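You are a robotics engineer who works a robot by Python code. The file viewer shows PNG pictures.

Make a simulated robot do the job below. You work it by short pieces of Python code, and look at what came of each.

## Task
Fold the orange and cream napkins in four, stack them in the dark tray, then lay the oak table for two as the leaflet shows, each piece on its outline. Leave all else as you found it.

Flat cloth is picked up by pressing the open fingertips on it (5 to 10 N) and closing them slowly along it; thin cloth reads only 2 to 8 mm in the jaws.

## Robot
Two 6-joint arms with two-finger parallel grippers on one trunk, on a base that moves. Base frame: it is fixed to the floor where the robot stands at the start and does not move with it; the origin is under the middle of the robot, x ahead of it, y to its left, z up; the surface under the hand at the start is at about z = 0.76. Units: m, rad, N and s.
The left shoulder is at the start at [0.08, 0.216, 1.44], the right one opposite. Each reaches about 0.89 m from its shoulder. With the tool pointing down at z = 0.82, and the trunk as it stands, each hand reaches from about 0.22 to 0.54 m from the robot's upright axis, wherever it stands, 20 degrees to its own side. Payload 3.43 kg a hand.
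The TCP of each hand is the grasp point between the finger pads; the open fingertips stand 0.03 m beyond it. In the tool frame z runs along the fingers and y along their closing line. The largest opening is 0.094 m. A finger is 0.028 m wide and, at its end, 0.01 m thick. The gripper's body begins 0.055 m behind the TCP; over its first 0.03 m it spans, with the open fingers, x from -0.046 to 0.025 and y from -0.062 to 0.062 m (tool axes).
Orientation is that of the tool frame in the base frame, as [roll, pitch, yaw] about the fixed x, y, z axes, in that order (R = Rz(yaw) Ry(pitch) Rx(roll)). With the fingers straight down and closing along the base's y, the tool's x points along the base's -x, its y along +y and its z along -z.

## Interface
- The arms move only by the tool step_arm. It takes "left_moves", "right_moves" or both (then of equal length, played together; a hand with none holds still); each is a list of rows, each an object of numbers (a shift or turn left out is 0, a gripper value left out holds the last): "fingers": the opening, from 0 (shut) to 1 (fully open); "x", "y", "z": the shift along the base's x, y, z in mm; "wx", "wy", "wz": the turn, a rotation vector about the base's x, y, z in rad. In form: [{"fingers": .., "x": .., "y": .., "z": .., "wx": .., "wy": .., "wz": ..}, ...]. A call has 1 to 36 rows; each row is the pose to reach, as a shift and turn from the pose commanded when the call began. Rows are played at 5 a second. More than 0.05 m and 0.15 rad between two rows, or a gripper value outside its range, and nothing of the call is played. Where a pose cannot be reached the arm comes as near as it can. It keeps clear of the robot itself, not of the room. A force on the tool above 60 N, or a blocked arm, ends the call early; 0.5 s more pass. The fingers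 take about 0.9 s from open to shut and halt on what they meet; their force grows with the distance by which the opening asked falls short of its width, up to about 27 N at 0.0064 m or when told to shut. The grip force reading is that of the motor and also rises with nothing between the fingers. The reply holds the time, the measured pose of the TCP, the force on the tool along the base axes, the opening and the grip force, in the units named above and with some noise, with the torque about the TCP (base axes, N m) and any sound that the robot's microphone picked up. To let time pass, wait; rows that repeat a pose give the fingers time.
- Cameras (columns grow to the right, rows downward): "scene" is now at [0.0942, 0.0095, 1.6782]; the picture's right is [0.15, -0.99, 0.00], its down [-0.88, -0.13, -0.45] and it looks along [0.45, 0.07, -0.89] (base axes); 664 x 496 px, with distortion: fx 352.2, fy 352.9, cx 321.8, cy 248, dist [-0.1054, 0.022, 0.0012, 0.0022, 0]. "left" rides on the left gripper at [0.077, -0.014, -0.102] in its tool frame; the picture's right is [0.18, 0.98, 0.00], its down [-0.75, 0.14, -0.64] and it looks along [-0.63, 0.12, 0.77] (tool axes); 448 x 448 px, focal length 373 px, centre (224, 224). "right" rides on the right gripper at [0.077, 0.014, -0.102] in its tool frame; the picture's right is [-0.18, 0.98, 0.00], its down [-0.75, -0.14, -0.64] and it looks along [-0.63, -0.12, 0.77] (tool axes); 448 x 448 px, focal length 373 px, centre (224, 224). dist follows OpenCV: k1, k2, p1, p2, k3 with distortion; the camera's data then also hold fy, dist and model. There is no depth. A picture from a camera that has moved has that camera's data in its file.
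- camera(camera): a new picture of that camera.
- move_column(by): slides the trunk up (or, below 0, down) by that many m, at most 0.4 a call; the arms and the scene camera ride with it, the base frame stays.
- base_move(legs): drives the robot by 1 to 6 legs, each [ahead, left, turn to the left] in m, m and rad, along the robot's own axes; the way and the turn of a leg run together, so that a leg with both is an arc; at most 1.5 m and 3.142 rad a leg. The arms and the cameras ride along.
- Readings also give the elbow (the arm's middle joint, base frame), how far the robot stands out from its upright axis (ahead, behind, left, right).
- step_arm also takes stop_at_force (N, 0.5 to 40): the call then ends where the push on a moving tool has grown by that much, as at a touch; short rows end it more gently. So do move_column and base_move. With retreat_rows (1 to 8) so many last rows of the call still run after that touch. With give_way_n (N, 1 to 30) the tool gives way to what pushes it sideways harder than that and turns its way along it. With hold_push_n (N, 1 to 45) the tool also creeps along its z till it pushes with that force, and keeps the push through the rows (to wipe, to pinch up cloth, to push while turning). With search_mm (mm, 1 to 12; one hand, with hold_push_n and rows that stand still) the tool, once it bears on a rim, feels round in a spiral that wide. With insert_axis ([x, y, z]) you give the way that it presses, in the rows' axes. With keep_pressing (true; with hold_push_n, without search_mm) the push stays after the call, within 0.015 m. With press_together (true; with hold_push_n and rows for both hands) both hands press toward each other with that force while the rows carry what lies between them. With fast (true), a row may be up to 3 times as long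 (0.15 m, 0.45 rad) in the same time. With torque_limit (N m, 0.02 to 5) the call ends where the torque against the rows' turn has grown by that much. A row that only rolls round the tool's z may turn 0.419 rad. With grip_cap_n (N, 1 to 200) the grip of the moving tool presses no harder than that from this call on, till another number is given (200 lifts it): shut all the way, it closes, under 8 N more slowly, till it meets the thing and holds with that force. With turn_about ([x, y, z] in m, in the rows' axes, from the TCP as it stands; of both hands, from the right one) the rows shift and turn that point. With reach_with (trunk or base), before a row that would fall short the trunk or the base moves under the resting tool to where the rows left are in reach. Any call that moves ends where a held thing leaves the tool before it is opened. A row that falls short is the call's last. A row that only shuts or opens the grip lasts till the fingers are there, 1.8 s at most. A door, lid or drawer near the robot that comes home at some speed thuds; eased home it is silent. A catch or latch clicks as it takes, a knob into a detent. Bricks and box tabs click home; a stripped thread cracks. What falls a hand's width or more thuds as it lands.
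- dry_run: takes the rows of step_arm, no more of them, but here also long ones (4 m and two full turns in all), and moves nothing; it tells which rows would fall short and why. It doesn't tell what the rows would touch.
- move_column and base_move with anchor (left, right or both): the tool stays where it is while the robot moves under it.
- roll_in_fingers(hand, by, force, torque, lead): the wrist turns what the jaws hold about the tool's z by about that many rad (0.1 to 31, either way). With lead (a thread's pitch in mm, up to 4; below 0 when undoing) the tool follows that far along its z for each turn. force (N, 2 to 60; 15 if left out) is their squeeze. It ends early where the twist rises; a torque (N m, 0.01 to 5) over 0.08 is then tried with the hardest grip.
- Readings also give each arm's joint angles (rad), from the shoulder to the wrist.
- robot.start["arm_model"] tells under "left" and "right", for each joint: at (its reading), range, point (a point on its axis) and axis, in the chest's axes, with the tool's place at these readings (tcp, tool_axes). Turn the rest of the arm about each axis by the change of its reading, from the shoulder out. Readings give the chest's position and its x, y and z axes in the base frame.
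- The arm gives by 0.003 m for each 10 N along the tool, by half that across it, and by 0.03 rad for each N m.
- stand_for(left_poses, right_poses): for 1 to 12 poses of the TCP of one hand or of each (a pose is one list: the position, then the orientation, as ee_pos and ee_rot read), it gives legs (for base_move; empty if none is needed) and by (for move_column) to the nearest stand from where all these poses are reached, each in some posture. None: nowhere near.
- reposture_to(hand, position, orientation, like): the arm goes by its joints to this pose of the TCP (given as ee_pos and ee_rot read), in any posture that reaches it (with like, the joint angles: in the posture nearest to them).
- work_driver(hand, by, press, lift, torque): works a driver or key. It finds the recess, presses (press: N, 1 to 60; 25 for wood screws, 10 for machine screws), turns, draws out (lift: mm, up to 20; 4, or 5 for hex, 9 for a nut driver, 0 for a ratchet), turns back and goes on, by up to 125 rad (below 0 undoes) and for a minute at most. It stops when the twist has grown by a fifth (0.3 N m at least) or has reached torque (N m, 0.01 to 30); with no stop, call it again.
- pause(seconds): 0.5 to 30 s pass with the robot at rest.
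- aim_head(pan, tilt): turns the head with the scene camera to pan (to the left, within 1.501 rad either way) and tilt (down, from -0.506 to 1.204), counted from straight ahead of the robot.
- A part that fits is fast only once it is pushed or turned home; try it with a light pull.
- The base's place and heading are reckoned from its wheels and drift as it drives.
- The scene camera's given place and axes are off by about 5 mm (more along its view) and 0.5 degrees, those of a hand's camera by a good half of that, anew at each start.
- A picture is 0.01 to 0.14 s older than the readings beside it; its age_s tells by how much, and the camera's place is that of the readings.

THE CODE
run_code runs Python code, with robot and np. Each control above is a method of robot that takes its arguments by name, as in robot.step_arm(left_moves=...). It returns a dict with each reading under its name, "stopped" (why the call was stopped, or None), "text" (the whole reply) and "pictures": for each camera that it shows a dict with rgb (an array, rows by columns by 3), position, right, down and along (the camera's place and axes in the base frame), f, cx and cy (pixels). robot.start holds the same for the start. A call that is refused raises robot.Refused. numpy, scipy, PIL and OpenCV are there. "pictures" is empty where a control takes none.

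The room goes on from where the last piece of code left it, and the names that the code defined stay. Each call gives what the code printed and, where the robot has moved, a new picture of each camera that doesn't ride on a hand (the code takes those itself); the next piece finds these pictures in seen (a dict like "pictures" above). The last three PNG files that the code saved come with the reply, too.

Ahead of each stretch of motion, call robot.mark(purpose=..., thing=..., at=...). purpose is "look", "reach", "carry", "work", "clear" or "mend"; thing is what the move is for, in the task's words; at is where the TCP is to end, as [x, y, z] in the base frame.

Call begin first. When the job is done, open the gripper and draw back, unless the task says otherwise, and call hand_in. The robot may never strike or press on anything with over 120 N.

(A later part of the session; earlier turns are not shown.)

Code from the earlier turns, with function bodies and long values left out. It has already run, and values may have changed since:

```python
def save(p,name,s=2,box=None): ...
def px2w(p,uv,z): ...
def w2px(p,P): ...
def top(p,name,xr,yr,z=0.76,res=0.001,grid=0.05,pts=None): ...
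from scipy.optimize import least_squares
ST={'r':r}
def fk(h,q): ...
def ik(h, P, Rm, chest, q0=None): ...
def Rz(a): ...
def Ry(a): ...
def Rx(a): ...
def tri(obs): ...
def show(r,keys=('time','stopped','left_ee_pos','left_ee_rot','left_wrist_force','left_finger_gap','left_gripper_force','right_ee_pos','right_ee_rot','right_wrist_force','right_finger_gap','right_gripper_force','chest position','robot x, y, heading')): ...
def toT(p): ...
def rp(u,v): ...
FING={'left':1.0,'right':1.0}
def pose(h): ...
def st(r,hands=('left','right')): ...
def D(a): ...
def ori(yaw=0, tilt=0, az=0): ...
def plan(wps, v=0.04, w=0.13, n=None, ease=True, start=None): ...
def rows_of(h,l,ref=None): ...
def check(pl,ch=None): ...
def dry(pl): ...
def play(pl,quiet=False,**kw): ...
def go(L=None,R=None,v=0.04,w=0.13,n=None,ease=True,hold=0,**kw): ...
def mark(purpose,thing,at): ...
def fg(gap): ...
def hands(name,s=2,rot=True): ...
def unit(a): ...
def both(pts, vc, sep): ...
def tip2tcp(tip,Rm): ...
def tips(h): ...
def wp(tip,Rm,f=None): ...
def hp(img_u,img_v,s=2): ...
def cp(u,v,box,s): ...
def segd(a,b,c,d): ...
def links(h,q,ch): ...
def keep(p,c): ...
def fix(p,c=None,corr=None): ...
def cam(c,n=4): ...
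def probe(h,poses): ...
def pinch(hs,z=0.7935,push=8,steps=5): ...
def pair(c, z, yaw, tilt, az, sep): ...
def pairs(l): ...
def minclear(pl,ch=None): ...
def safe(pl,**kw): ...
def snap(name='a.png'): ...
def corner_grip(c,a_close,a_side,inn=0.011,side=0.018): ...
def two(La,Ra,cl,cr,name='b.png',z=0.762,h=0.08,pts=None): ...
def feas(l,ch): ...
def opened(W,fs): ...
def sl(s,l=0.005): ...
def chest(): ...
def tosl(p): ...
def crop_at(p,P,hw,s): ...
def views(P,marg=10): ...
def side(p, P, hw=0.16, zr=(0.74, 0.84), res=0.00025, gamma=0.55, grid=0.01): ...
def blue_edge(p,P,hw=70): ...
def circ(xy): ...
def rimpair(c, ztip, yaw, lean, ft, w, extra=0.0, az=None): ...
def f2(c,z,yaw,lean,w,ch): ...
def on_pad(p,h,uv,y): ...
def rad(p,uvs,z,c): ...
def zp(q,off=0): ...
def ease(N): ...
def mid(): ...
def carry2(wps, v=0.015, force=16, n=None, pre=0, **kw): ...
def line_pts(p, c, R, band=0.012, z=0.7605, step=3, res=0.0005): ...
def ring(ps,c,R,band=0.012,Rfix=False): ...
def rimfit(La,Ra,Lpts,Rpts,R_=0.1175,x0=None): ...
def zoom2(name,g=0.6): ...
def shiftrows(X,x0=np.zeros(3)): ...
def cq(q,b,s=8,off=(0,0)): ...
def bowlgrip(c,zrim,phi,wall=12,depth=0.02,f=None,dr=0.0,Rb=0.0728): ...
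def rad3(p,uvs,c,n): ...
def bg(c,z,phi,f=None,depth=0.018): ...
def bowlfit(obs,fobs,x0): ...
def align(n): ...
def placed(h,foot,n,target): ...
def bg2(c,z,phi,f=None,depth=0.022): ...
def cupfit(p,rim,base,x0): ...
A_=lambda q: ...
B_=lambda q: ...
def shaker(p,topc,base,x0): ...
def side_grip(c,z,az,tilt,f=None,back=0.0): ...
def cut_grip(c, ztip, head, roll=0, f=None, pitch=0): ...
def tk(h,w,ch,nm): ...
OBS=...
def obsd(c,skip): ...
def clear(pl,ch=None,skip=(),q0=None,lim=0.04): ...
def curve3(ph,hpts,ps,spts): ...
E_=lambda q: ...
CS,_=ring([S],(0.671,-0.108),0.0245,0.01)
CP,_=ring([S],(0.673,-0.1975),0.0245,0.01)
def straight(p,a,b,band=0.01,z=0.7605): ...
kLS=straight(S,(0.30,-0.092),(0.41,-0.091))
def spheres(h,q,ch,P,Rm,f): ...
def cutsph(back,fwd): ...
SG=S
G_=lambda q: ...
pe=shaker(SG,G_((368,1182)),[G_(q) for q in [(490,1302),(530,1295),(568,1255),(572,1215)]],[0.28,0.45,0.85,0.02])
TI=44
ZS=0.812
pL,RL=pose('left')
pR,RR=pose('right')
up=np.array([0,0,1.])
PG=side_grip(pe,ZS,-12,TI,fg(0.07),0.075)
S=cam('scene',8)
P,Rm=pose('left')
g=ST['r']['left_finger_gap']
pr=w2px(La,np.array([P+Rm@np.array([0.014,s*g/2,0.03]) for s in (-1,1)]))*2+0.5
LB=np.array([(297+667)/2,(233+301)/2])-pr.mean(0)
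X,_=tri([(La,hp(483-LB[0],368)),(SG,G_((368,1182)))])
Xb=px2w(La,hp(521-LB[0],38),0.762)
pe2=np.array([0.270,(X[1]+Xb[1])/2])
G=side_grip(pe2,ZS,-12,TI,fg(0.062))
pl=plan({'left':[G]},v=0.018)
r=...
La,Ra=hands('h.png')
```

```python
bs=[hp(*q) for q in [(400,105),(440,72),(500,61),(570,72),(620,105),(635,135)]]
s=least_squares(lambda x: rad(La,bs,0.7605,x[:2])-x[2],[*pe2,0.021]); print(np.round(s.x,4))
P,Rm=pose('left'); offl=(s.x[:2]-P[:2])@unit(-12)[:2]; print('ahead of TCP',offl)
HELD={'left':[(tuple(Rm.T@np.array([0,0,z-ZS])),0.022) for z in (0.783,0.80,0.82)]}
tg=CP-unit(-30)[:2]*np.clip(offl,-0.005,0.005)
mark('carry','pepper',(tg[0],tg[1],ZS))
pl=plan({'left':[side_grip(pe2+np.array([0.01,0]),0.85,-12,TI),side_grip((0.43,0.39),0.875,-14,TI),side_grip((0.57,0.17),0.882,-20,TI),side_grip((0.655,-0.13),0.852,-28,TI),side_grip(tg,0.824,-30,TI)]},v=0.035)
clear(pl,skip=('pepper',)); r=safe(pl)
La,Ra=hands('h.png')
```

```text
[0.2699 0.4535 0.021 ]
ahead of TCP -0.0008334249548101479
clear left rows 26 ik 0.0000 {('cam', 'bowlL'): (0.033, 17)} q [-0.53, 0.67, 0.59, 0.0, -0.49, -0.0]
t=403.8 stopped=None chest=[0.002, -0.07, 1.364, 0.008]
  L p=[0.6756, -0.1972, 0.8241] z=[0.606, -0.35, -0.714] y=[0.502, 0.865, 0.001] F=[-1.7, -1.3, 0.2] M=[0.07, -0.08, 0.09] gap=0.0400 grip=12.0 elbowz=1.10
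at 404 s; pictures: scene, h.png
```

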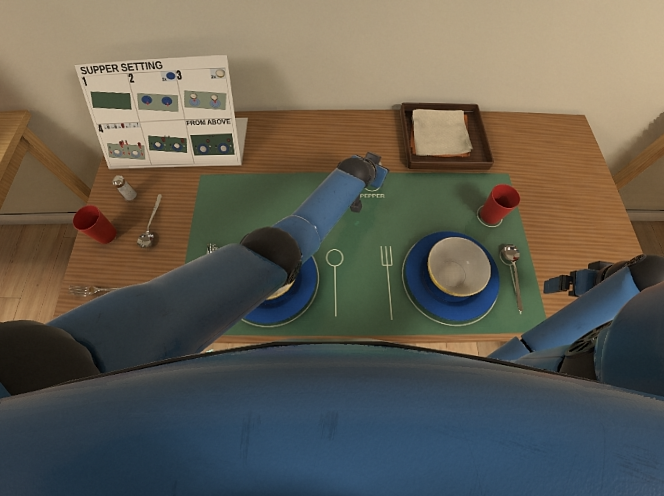

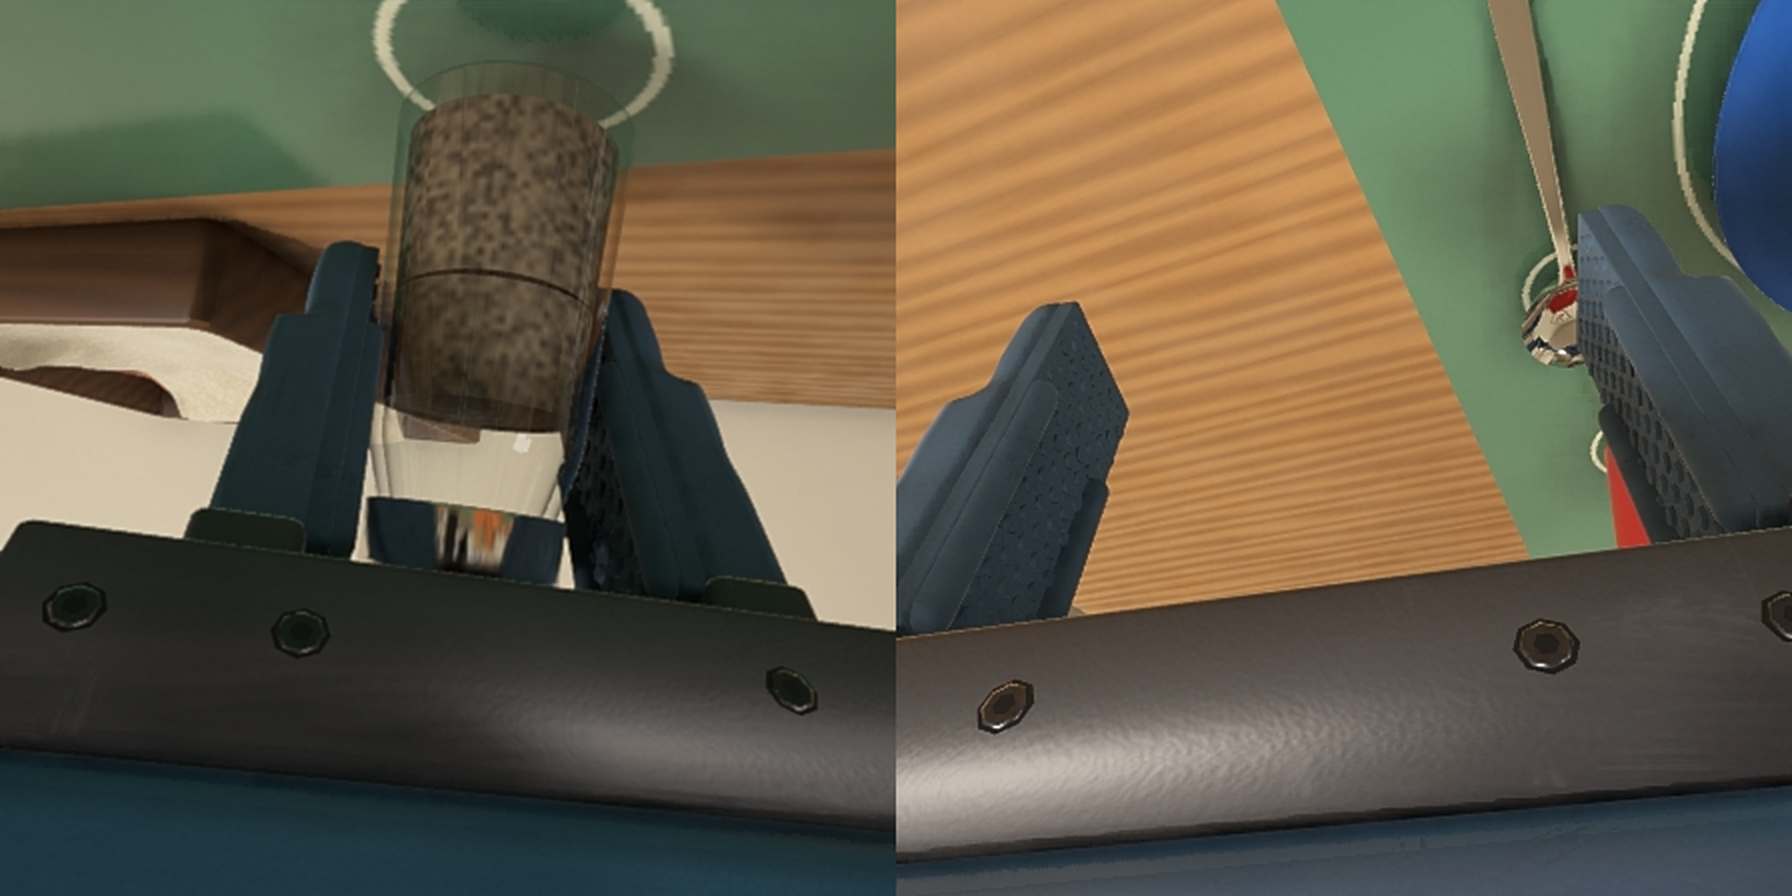

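```python
rp=[hp(*q) for q in [(385,5),(381,45),(398,85),(428,110),(612,122),(648,95),(664,55),(655,8)]]
c_=least_squares(lambda x: rad(La,rp,0.7605,x)-0.0245,CP).x; print('ring by hand',c_,CP)
tg=(c_+CP)/2-unit(-30)[:2]*offl
W=side_grip(tg,ZS-0.0003,-30,TI); mark('carry','pepper',W[0])
r=go(L=[W],v=0.005)
p,Rm=pose('left'); mark('clear','pepper',p-Rm[:,2]*0.075)
r=robot.step_arm(left_moves=[{'fingers':fg(0.05)},{'fingers':fg(0.06)},{'fingers':fg(0.064)}]); FING['left']=fg(0.064); st(r,('left',)); HELD={}
OBS['pepper']=(CP[0],CP[1],0.021,0.843); sa2=np.array([0.6345,0.506]); OBS['salt']=(*sa2,0.021,0.843)
PG=side_grip(sa2,ZS,55,TI,fg(0.066),0.075)
pl=plan({'left':[(p-Rm[:,2]*0.075,Rm,None),side_grip((0.585,0.06),0.895,-5,TI),side_grip((0.575,0.32),0.888,38,TI),PG]},v=0.042)
mark('reach','salt',(sa2[0],sa2[1],ZS))
clear(pl); r=safe(pl)
La,Ra=hands('h.png')
S=cam('scene',8); save(S,'s.png',8,(300,140,420,240))
```

```text
ring by hand [ 0.67232105 -0.195997  ] [ 0.67504901 -0.19698426]
t=404.8 stopped=None chest=[0.002, -0.07, 1.364, 0.008]
  L p=[0.6744, -0.1972, 0.812] z=[0.6, -0.342, -0.723] y=[0.499, 0.866, 0.004] F=[-1.4, -0.9, 2.7] M=[0.15, -0.09, 0.18] gap=0.0399 grip=11.7 elbowz=1.11
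t=406.0 stopped=None chest=[0.002, -0.07, 1.364, 0.008]
  L p=[0.6747, -0.1964, 0.811] z=[0.6, -0.342, -0.723] y=[0.499, 0.866, 0.004] F=[-1.8, -1.3, 2.7] M=[0.2, -0.08, 0.25] gap=0.0639 grip=0.0 elbowz=1.11
clear left rows 19 ik 0.0000 {('body', 'pepper'): (0.035, 0), ('finger', 'pepper'): (0.008, 0), ('finger', 'salt'): (0.023, 18)} q [0.42, 0.38, 1.22, -0.45, -0.96, 0.67]
t=410.5 stopped=None chest=[0.002, -0.07, 1.364, 0.008]
  L p=[0.6037, 0.463, 0.8662] z=[0.398, 0.569, -0.719] y=[-0.821, 0.571, -0.003] F=[-1.1, -0.6, 1.6] M=[-0.3, -0.11, -0.14] gap=0.0670 grip=0.1 elbowz=1.04
at 411 s; pictures: scene, h.png, s.png
```

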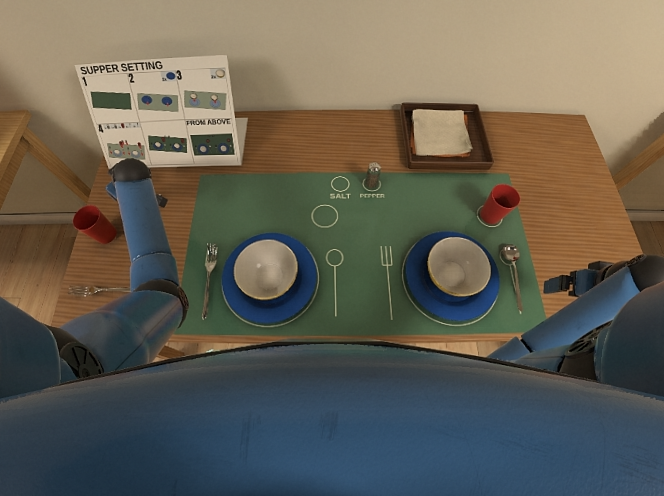

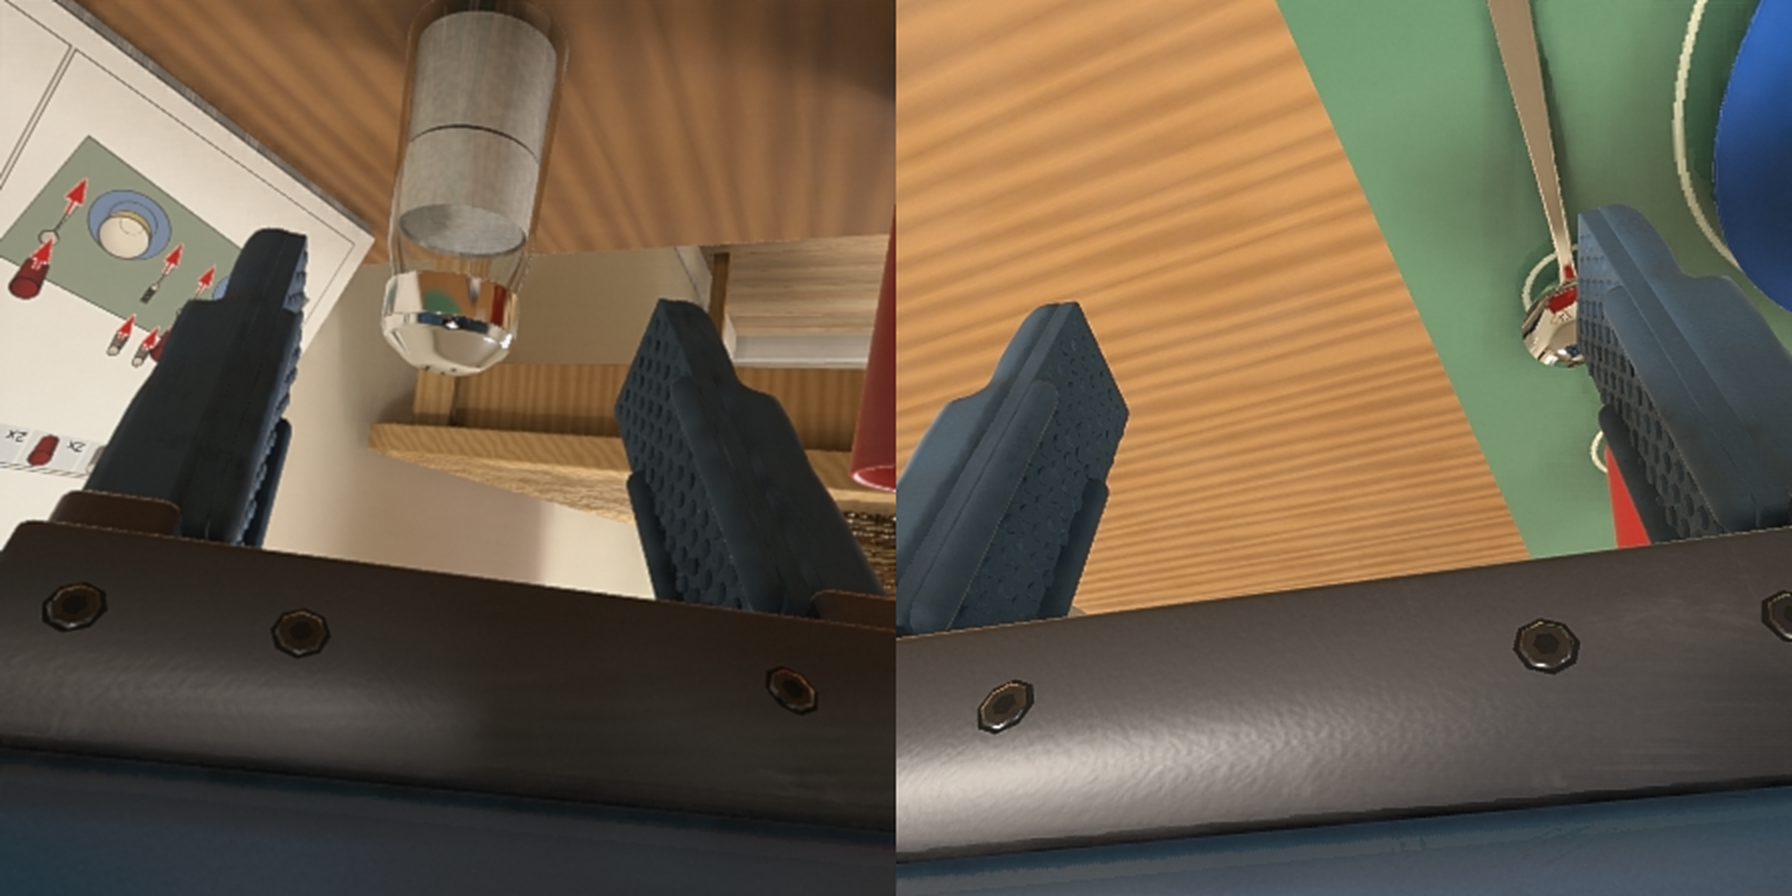

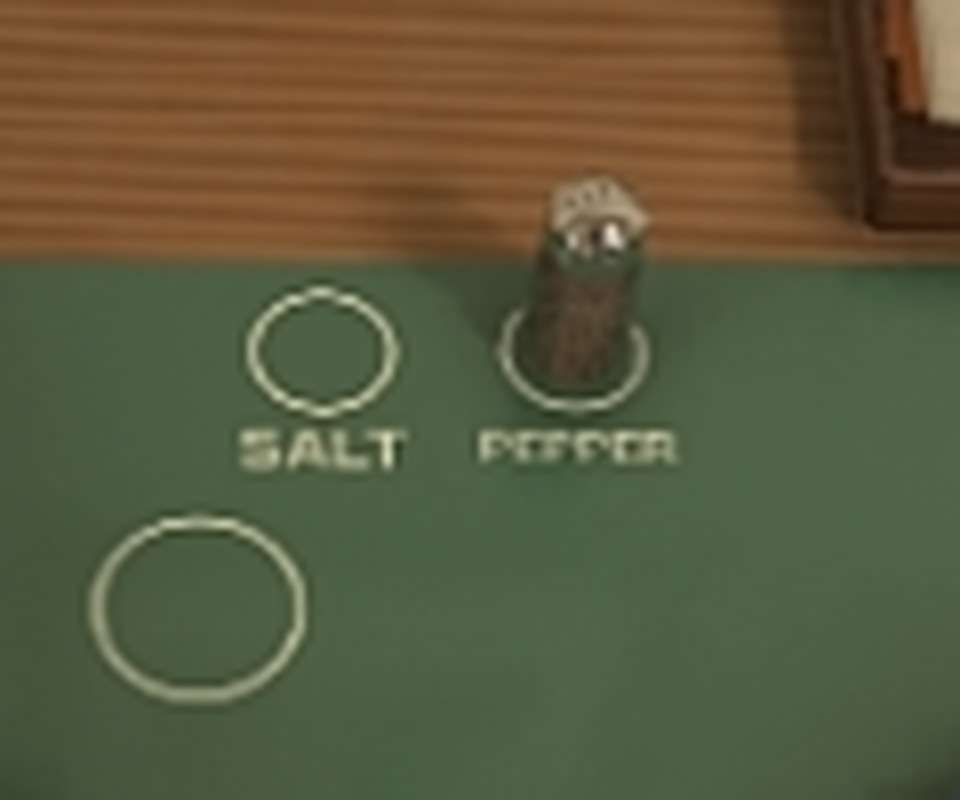

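```python
Xb=px2w(La,hp(489-LB[0],46),0.762); sa3=Xb[:2]+unit(55)[:2]*0.004; print(Xb,sa3)
G=side_grip(sa3,ZS,55,TI,fg(0.062))
pl=plan({'left':[G]},v=0.018); clear(pl,skip=('salt',)); r=safe(pl)
if r:
    r=robot.step_arm(left_moves=[{'fingers':0.0}],grip_cap_n=14); FING['left']=0; st(r,('left',))
La,Ra=hands('h.png')
```

```text
[0.63394101 0.50428668 0.762     ] [0.63623531 0.50756329]
clear left rows 6 ik 0.0000 {('finger', 'cupB'): (0.034, 3), ('body', 'cupB'): (0.024, 5)} q [0.47, 0.63, 0.62, -0.58, -0.63, 0.85]
t=412.4 stopped=None chest=[0.002, -0.07, 1.364, 0.008]
  L p=[0.636, 0.5067, 0.8122] z=[0.401, 0.567, -0.719] y=[-0.817, 0.576, -0.001] F=[-0.8, -1.4, 2.5] M=[-0.0, 0.07, 0.0] gap=0.0640 grip=0.0 elbowz=1.09
t=414.1 stopped=None chest=[0.002, -0.07, 1.364, 0.008]
  L p=[0.6364, 0.5075, 0.8127] z=[0.401, 0.567, -0.719] y=[-0.816, 0.577, -0.0] F=[-1.3, -1.1, 3.0] M=[0.0, 0.01, 0.03] gap=0.0381 grip=12.2 elbowz=1.09
at 414 s; pictures: scene, h.png
```

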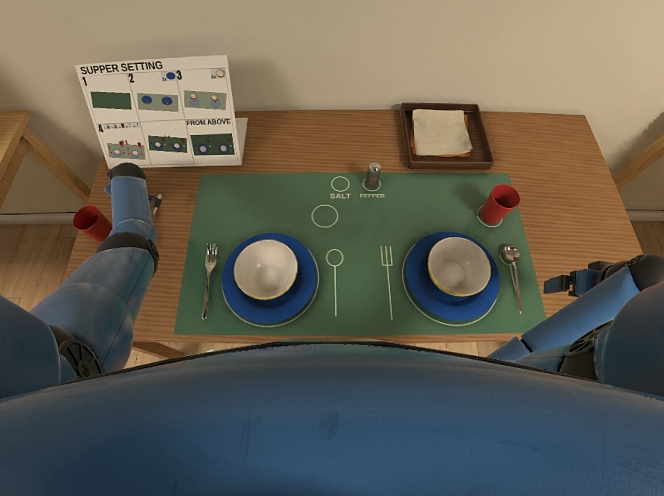

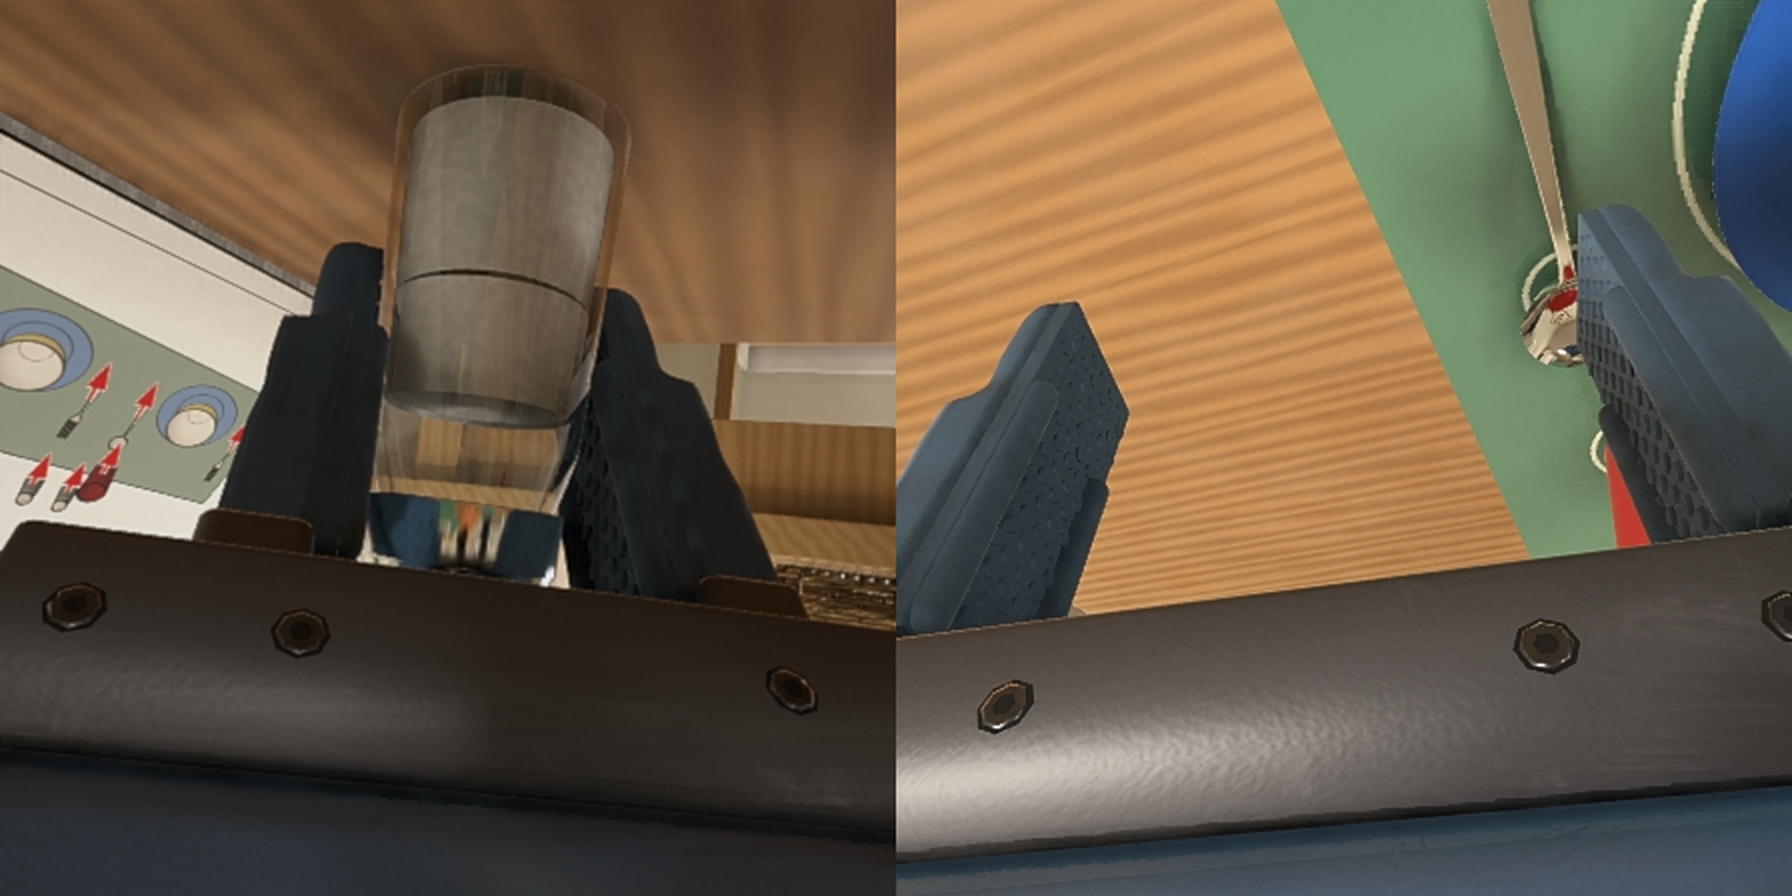

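```python
P,Rm=pose('left'); HELD={'left':[(tuple(Rm.T@np.array([0,0,z-ZS])),0.022) for z in (0.783,0.80,0.82)]}
tg=CS+np.array([-0.0013,0.0005]); mark('carry','salt',(tg[0],tg[1],ZS))
pl=plan({'left':[side_grip(sa3+np.array([-0.002,-0.015]),0.85,55,TI),side_grip((0.63,0.33),0.868,38,TI),side_grip((0.655,0.05),0.86,3,TI),side_grip(tg+np.array([-0.002,0.012]),0.836,-10,TI),side_grip(tg,0.822,-10,TI)]},v=0.035)
clear(pl,skip=('salt',)); r=safe(pl)
if r and r['left_finger_gap']>0.03: r=go(L=[side_grip(tg,ZS+0.0002,-10,TI)],v=0.005)
La,Ra=hands('h.png')
```

```text
clear left rows 20 ik 0.0000 {('body', 'cupB'): (0.026, 0)} q [-0.48, 0.48, 0.92, -0.32, -0.68, 0.47]
t=418.6 stopped=None chest=[0.002, -0.07, 1.364, 0.008]
  L p=[0.6726, -0.1075, 0.8211] z=[0.681, -0.12, -0.722] y=[0.169, 0.986, -0.004] F=[-0.9, 1.5, 2.0] M=[-0.1, 0.12, -0.04] gap=0.0381 grip=12.4 elbowz=1.06
t=419.5 stopped=None chest=[0.001, -0.07, 1.364, 0.008]
  L p=[0.6711, -0.106, 0.813] z=[0.687, -0.115, -0.717] y=[0.171, 0.985, 0.006] F=[-0.5, 0.8, 3.9] M=[-0.07, 0.23, -0.01] gap=0.0381 grip=13.0 elbowz=1.06
at 420 s; pictures: scene, h.png
```

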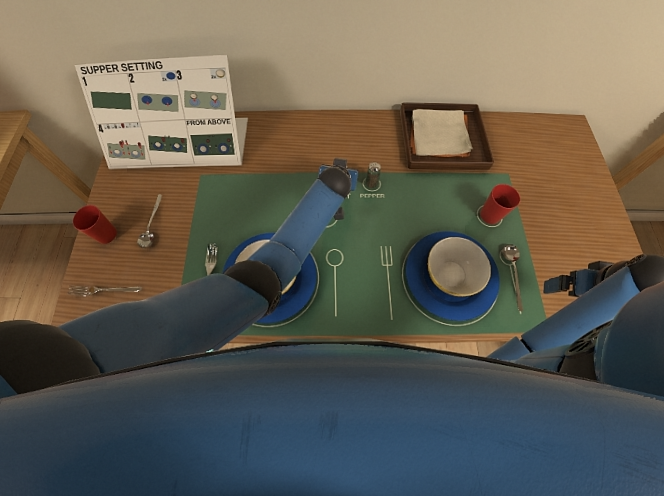

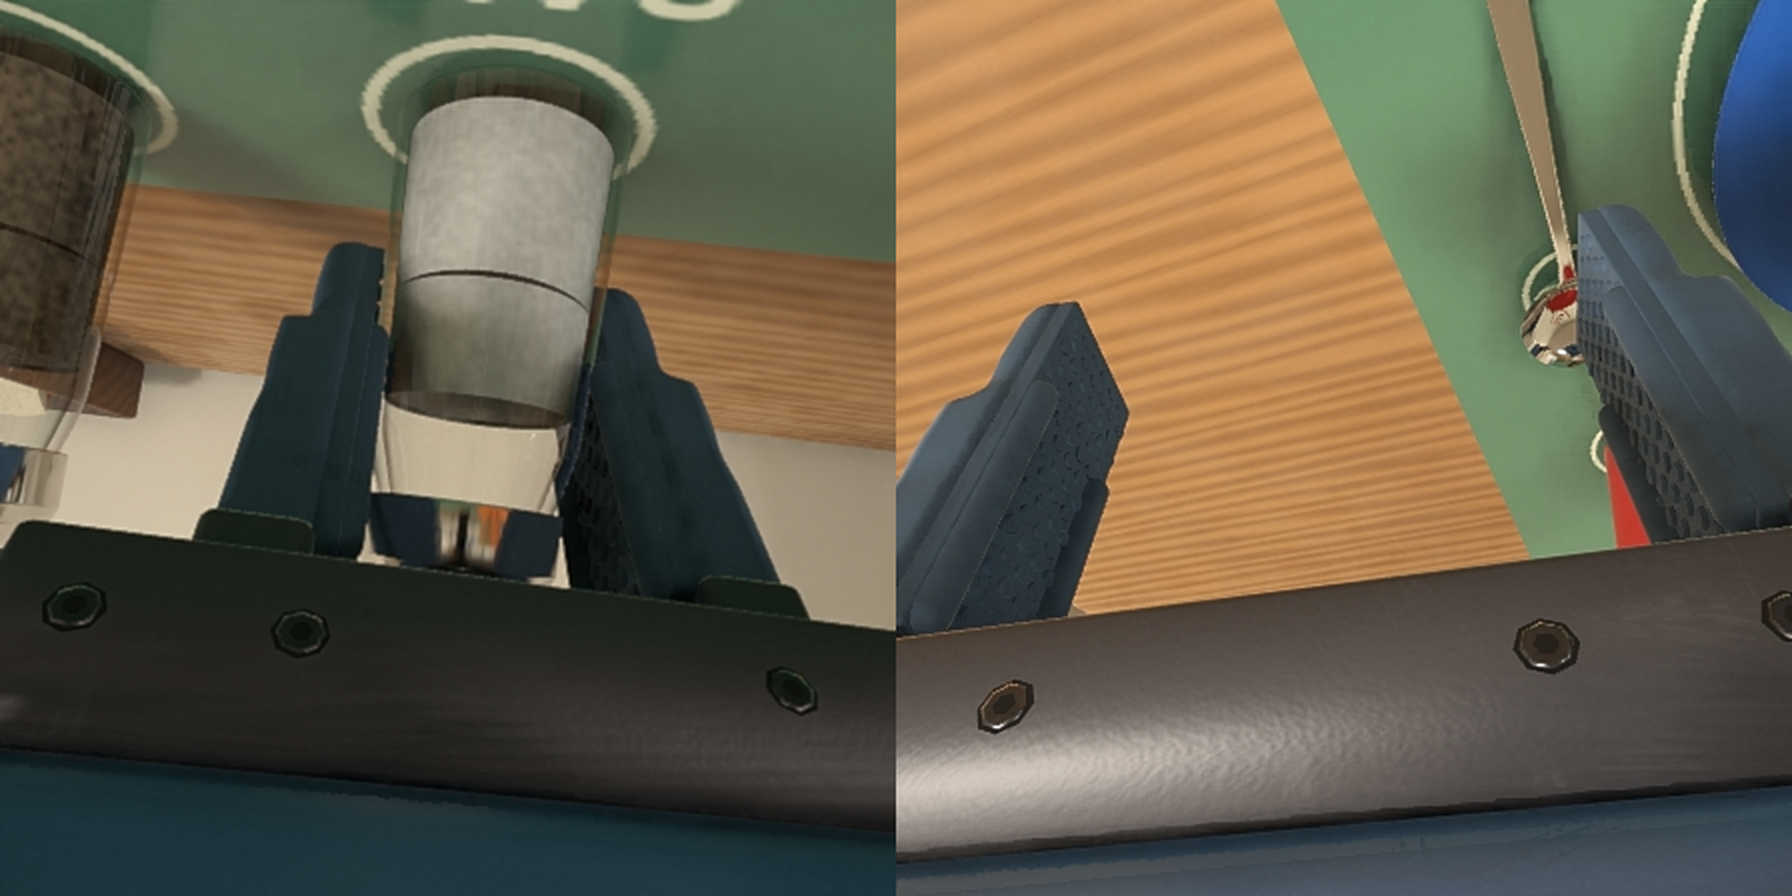

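```python
p,Rm=pose('left'); mark('clear','salt',p-Rm[:,2]*0.075)
r=robot.step_arm(left_moves=[{'fingers':fg(0.048)},{'fingers':fg(0.057)},{'fingers':fg(0.06)}],grip_cap_n=200); FING['left']=fg(0.06); ST['r']=r; HELD={}
OBS['salt']=(CS[0],CS[1],0.021,0.843)
gS=np.array([0.5412,0.4165]); HS=cut_grip(gS,0.80,-1.5,0,fg(0.032))
pl=plan({'left':[(p-Rm[:,2]*0.075,Rm,None),wp((0.60,0.08,0.87),ori(-7,30,-7),fg(0.05)),wp((0.555,0.34,0.835),ori(-3,7,-3),fg(0.035)),HS]},v=0.042)
mark('reach','second spoon',(gS[0],gS[1],0.797))
clear(pl); r=safe(pl)
La,Ra=hands('h.png')
S=cam('scene',8); save(S,'s.png',8,(300,140,420,240))
```

```text
clear left rows 17 ik 0.0000 {('body', 'salt'): (0.038, 0), ('finger', 'salt'): (0.007, 0), ('finger', 'pepper'): (0.026, 0)} q [0.52, 0.54, 1.03, -0.0, -1.57, -0.56]
t=424.9 stopped=None chest=[0.001, -0.07, 1.364, 0.008]
  L p=[0.5407, 0.4173, 0.8299] z=[-0.002, -0.002, -1.0] y=[0.028, 1.0, -0.002] F=[-0.2, -0.4, 1.5] M=[-0.03, -0.02, -0.09] gap=0.0341 grip=0.0 elbowz=1.07
at 425 s; pictures: scene, h.png, s.png
```

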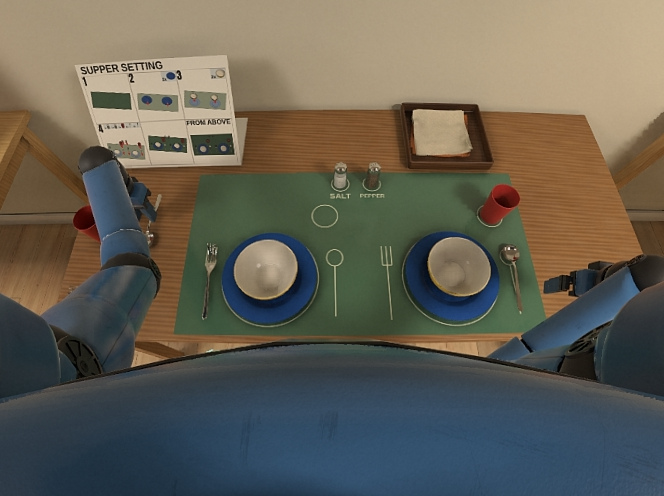

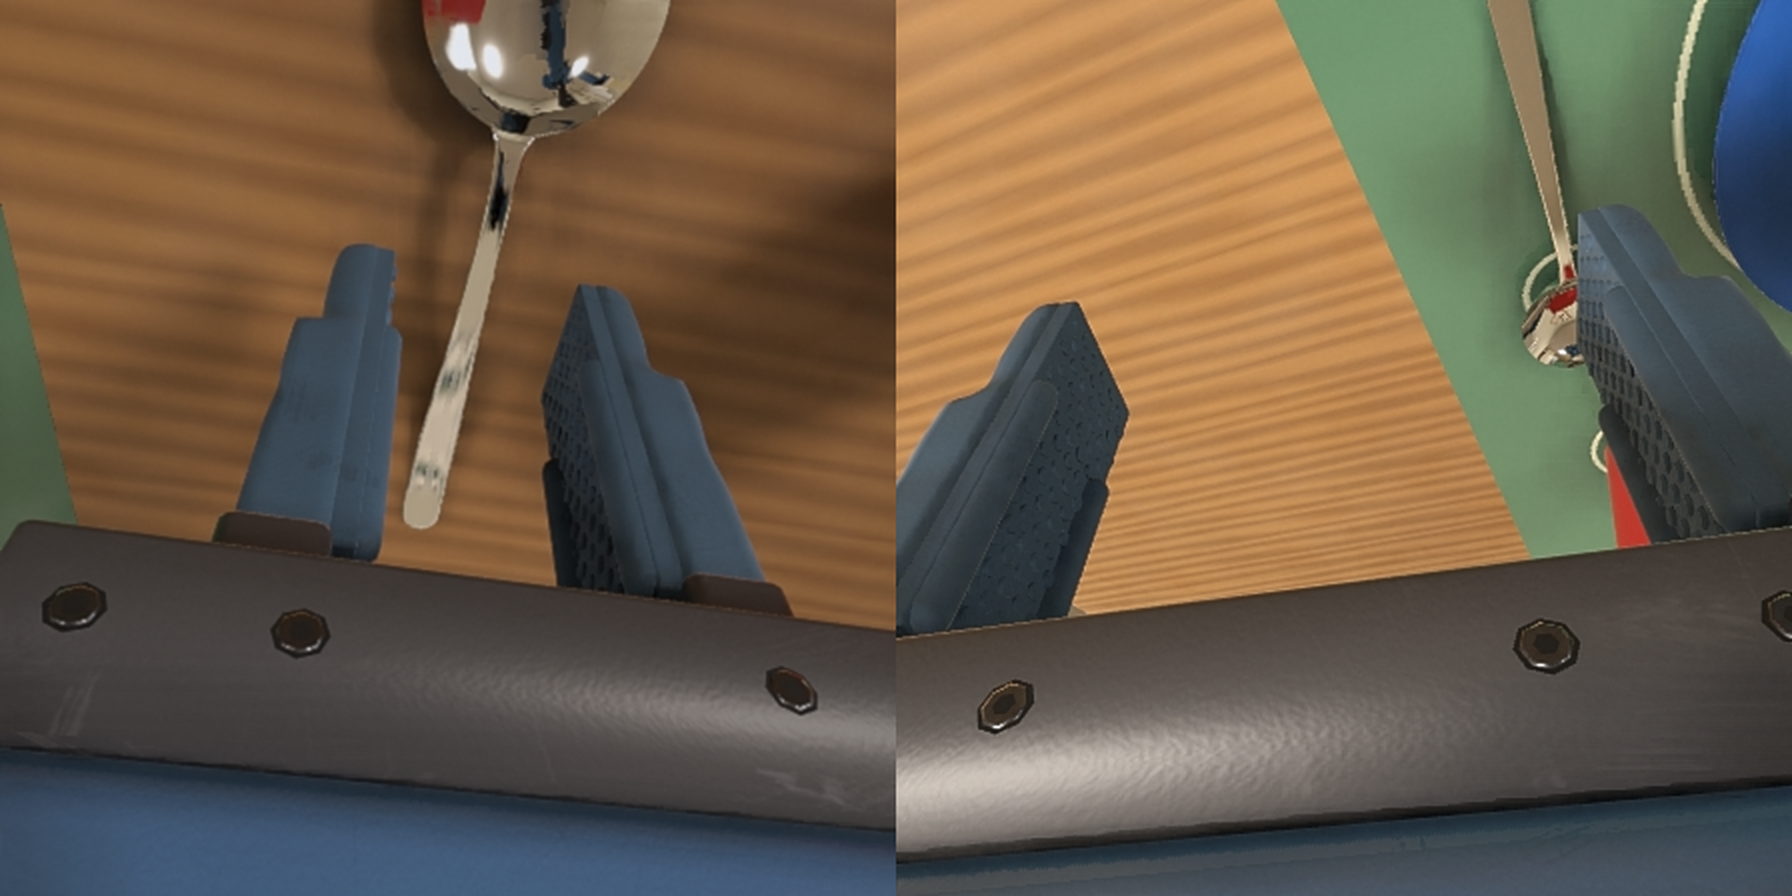

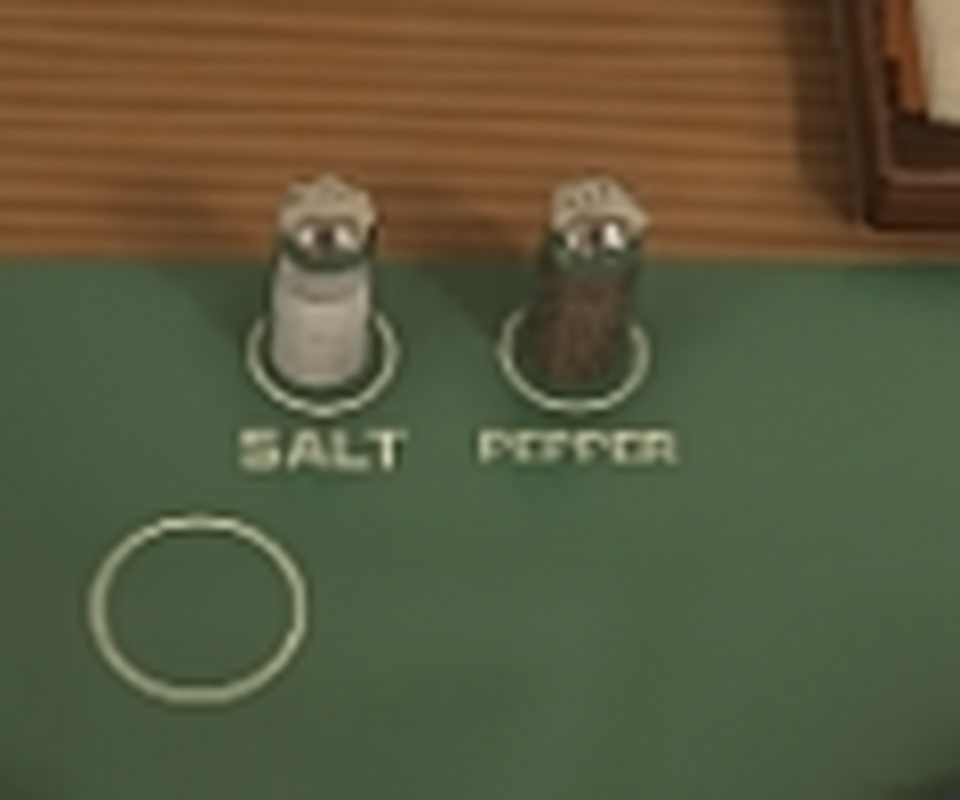

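```python
e_=px2w(La,hp(420,528),0.764); n_=px2w(La,hp(514,135),0.7765); m_=px2w(La,hp(487,255),0.776); print(e_,m_,n_)
d=(n_-e_)[:2]; hd=np.degrees(np.arctan2(-d[1],-d[0])); print('hand yaw',hd,'neck at',np.linalg.norm(d))
endS=e_[:2].copy(); endS[0]=(e_[0]+0.6362+(n_[0]+0.127))/3
gS=endS-unit(hd)[:2]*0.095; print(gS)
G=cut_grip(gS,0.767,hd,0,fg(0.024))
pl=plan({'left':[G]},v=0.01); clear(pl); r=safe(pl)
r=robot.step_arm(left_moves=[{'fingers':0.0}],grip_cap_n=200); FING['left']=0; st(r,('left',))
La,Ra=hands('h.png')
```

```text
[0.63608212 0.41836322 0.764     ] [0.53506884 0.42026522 0.776     ] [0.50868447 0.42065707 0.7765    ]
hand yaw -1.031525875558995 neck at 0.12741829802001436
[0.54100426 0.42007346]
clear left rows 5 ik 0.0000 {('body', 'cupB'): (0.024, 4)} q [0.53, 0.57, 0.87, -0.0, -1.44, -0.55]
t=426.1 stopped=None chest=[0.002, -0.07, 1.364, 0.008]
  L p=[0.5415, 0.4205, 0.7966] z=[0.005, -0.002, -1.0] y=[0.02, 1.0, -0.002] F=[-1.3, -0.7, 2.9] M=[-0.12, -0.22, -0.04] gap=0.0251 grip=0.0 elbowz=1.08
t=426.9 stopped=None chest=[0.002, -0.07, 1.364, 0.008]
  L p=[0.5406, 0.4193, 0.7963] z=[0.005, -0.002, -1.0] y=[0.02, 1.0, -0.002] F=[-0.8, -0.5, 2.7] M=[-0.16, -0.1, 0.01] gap=0.0055 grip=26.5 elbowz=1.08
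at 427 s; pictures: scene, h.png
```

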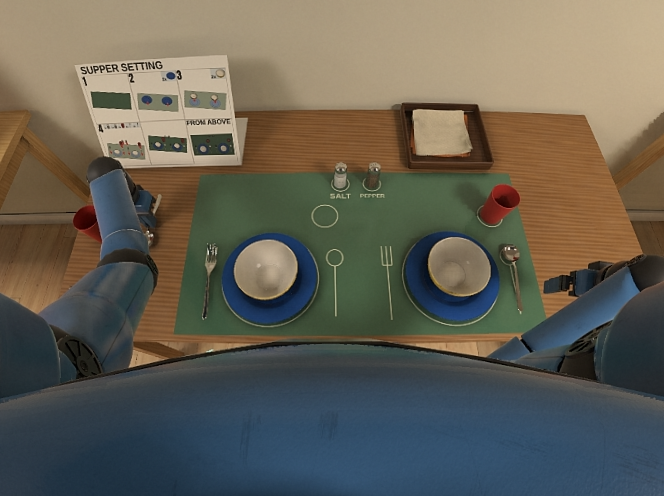

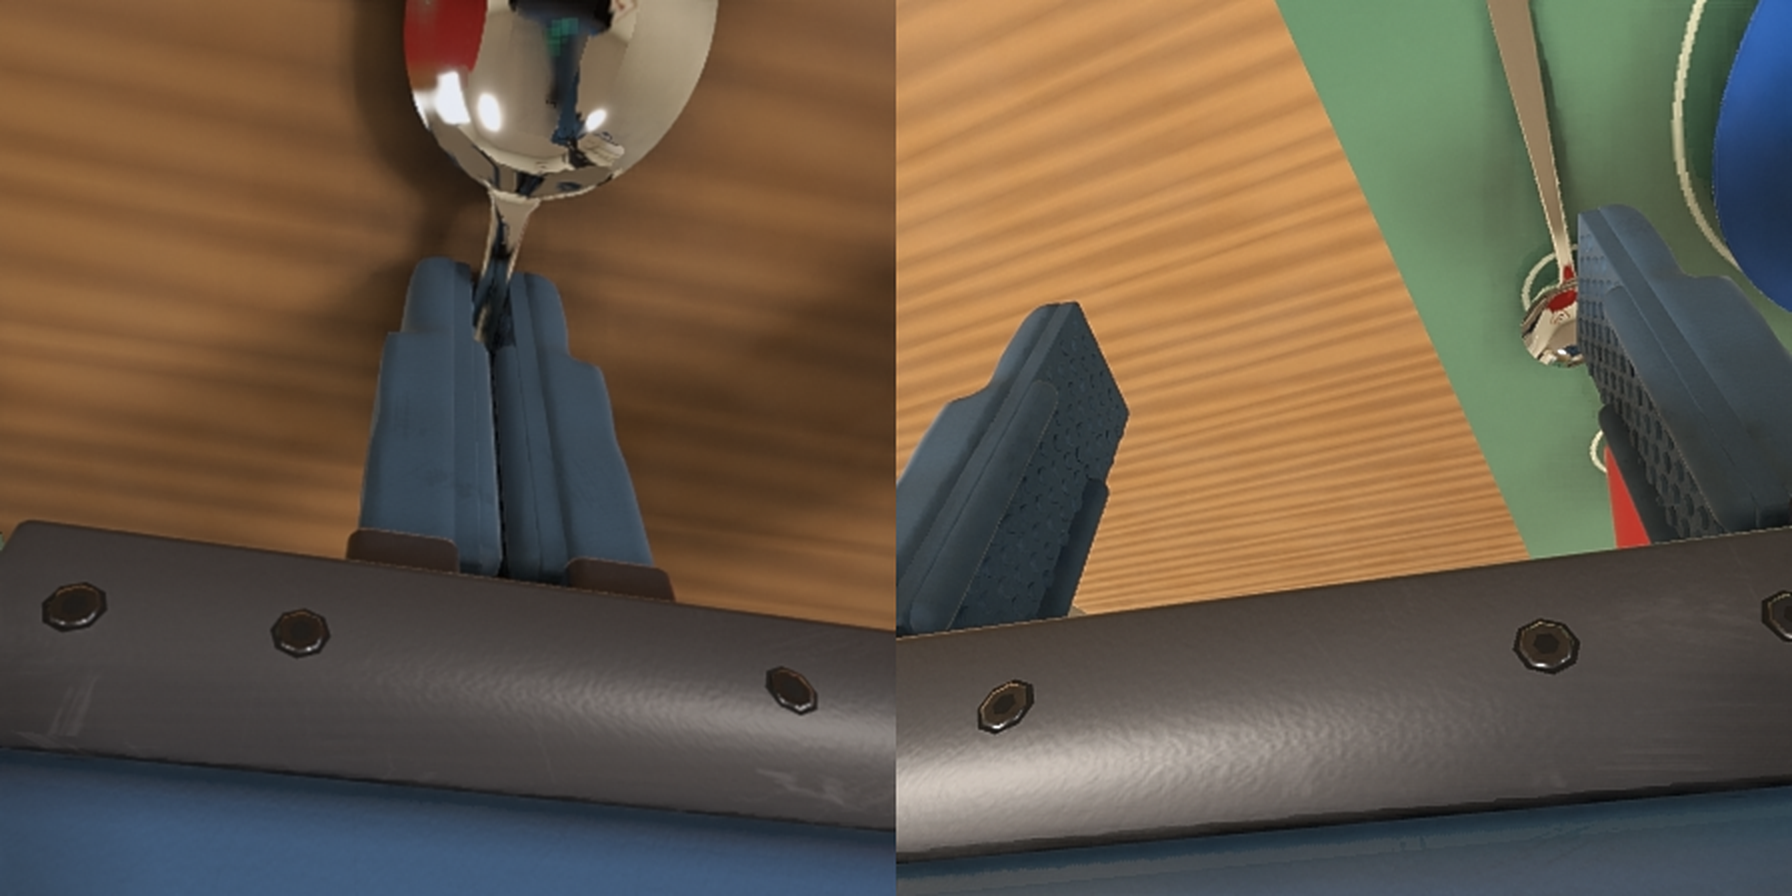

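```python
def cutsph2(fwd,back): return [((x,0,0.026),0.007) for x in np.linspace(-back,fwd-0.06,6)]+[((fwd-0.022,0,0.02),0.022)]
HELD={'left':cutsph2(0.082,0.095)}
TS2=np.array([0.3865,np.polyval(kLS,0.3865)])
mark('carry','second spoon',(TS2[0],TS2[1],0.797))
pl=plan({'left':[cut_grip((0.543,0.395),0.795,-3),cut_grip((0.555,0.26),0.835,-40),cut_grip((0.545,0.08),0.865,-105),cut_grip((0.47,-0.065),0.858,-160),cut_grip((0.40,-0.091),0.82,-178),cut_grip(TS2,0.785,-179.15)]},v=0.035)
clear(pl); r=safe(pl)
La,Ra=hands('h.png')
```

```text
clear left rows 27 ik 0.0000 {('body', 'cupB'): (0.033, 0), ('finger', 'plateL'): (0.035, 26), ('held', 'plateL'): (0.034, 26)} q [-0.67, 0.09, 1.64, 0.0, -1.73, -2.47]
t=432.8 stopped=None chest=[0.002, -0.07, 1.364, 0.008]
  L p=[0.3867, -0.09, 0.8151] z=[0.0, -0.004, -1.0] y=[0.02, -1.0, 0.004] F=[-0.6, 0.8, 2.6] M=[-0.43, 0.07, -0.13] gap=0.0056 grip=27.4 elbowz=1.01
at 433 s; pictures: scene, h.png
```

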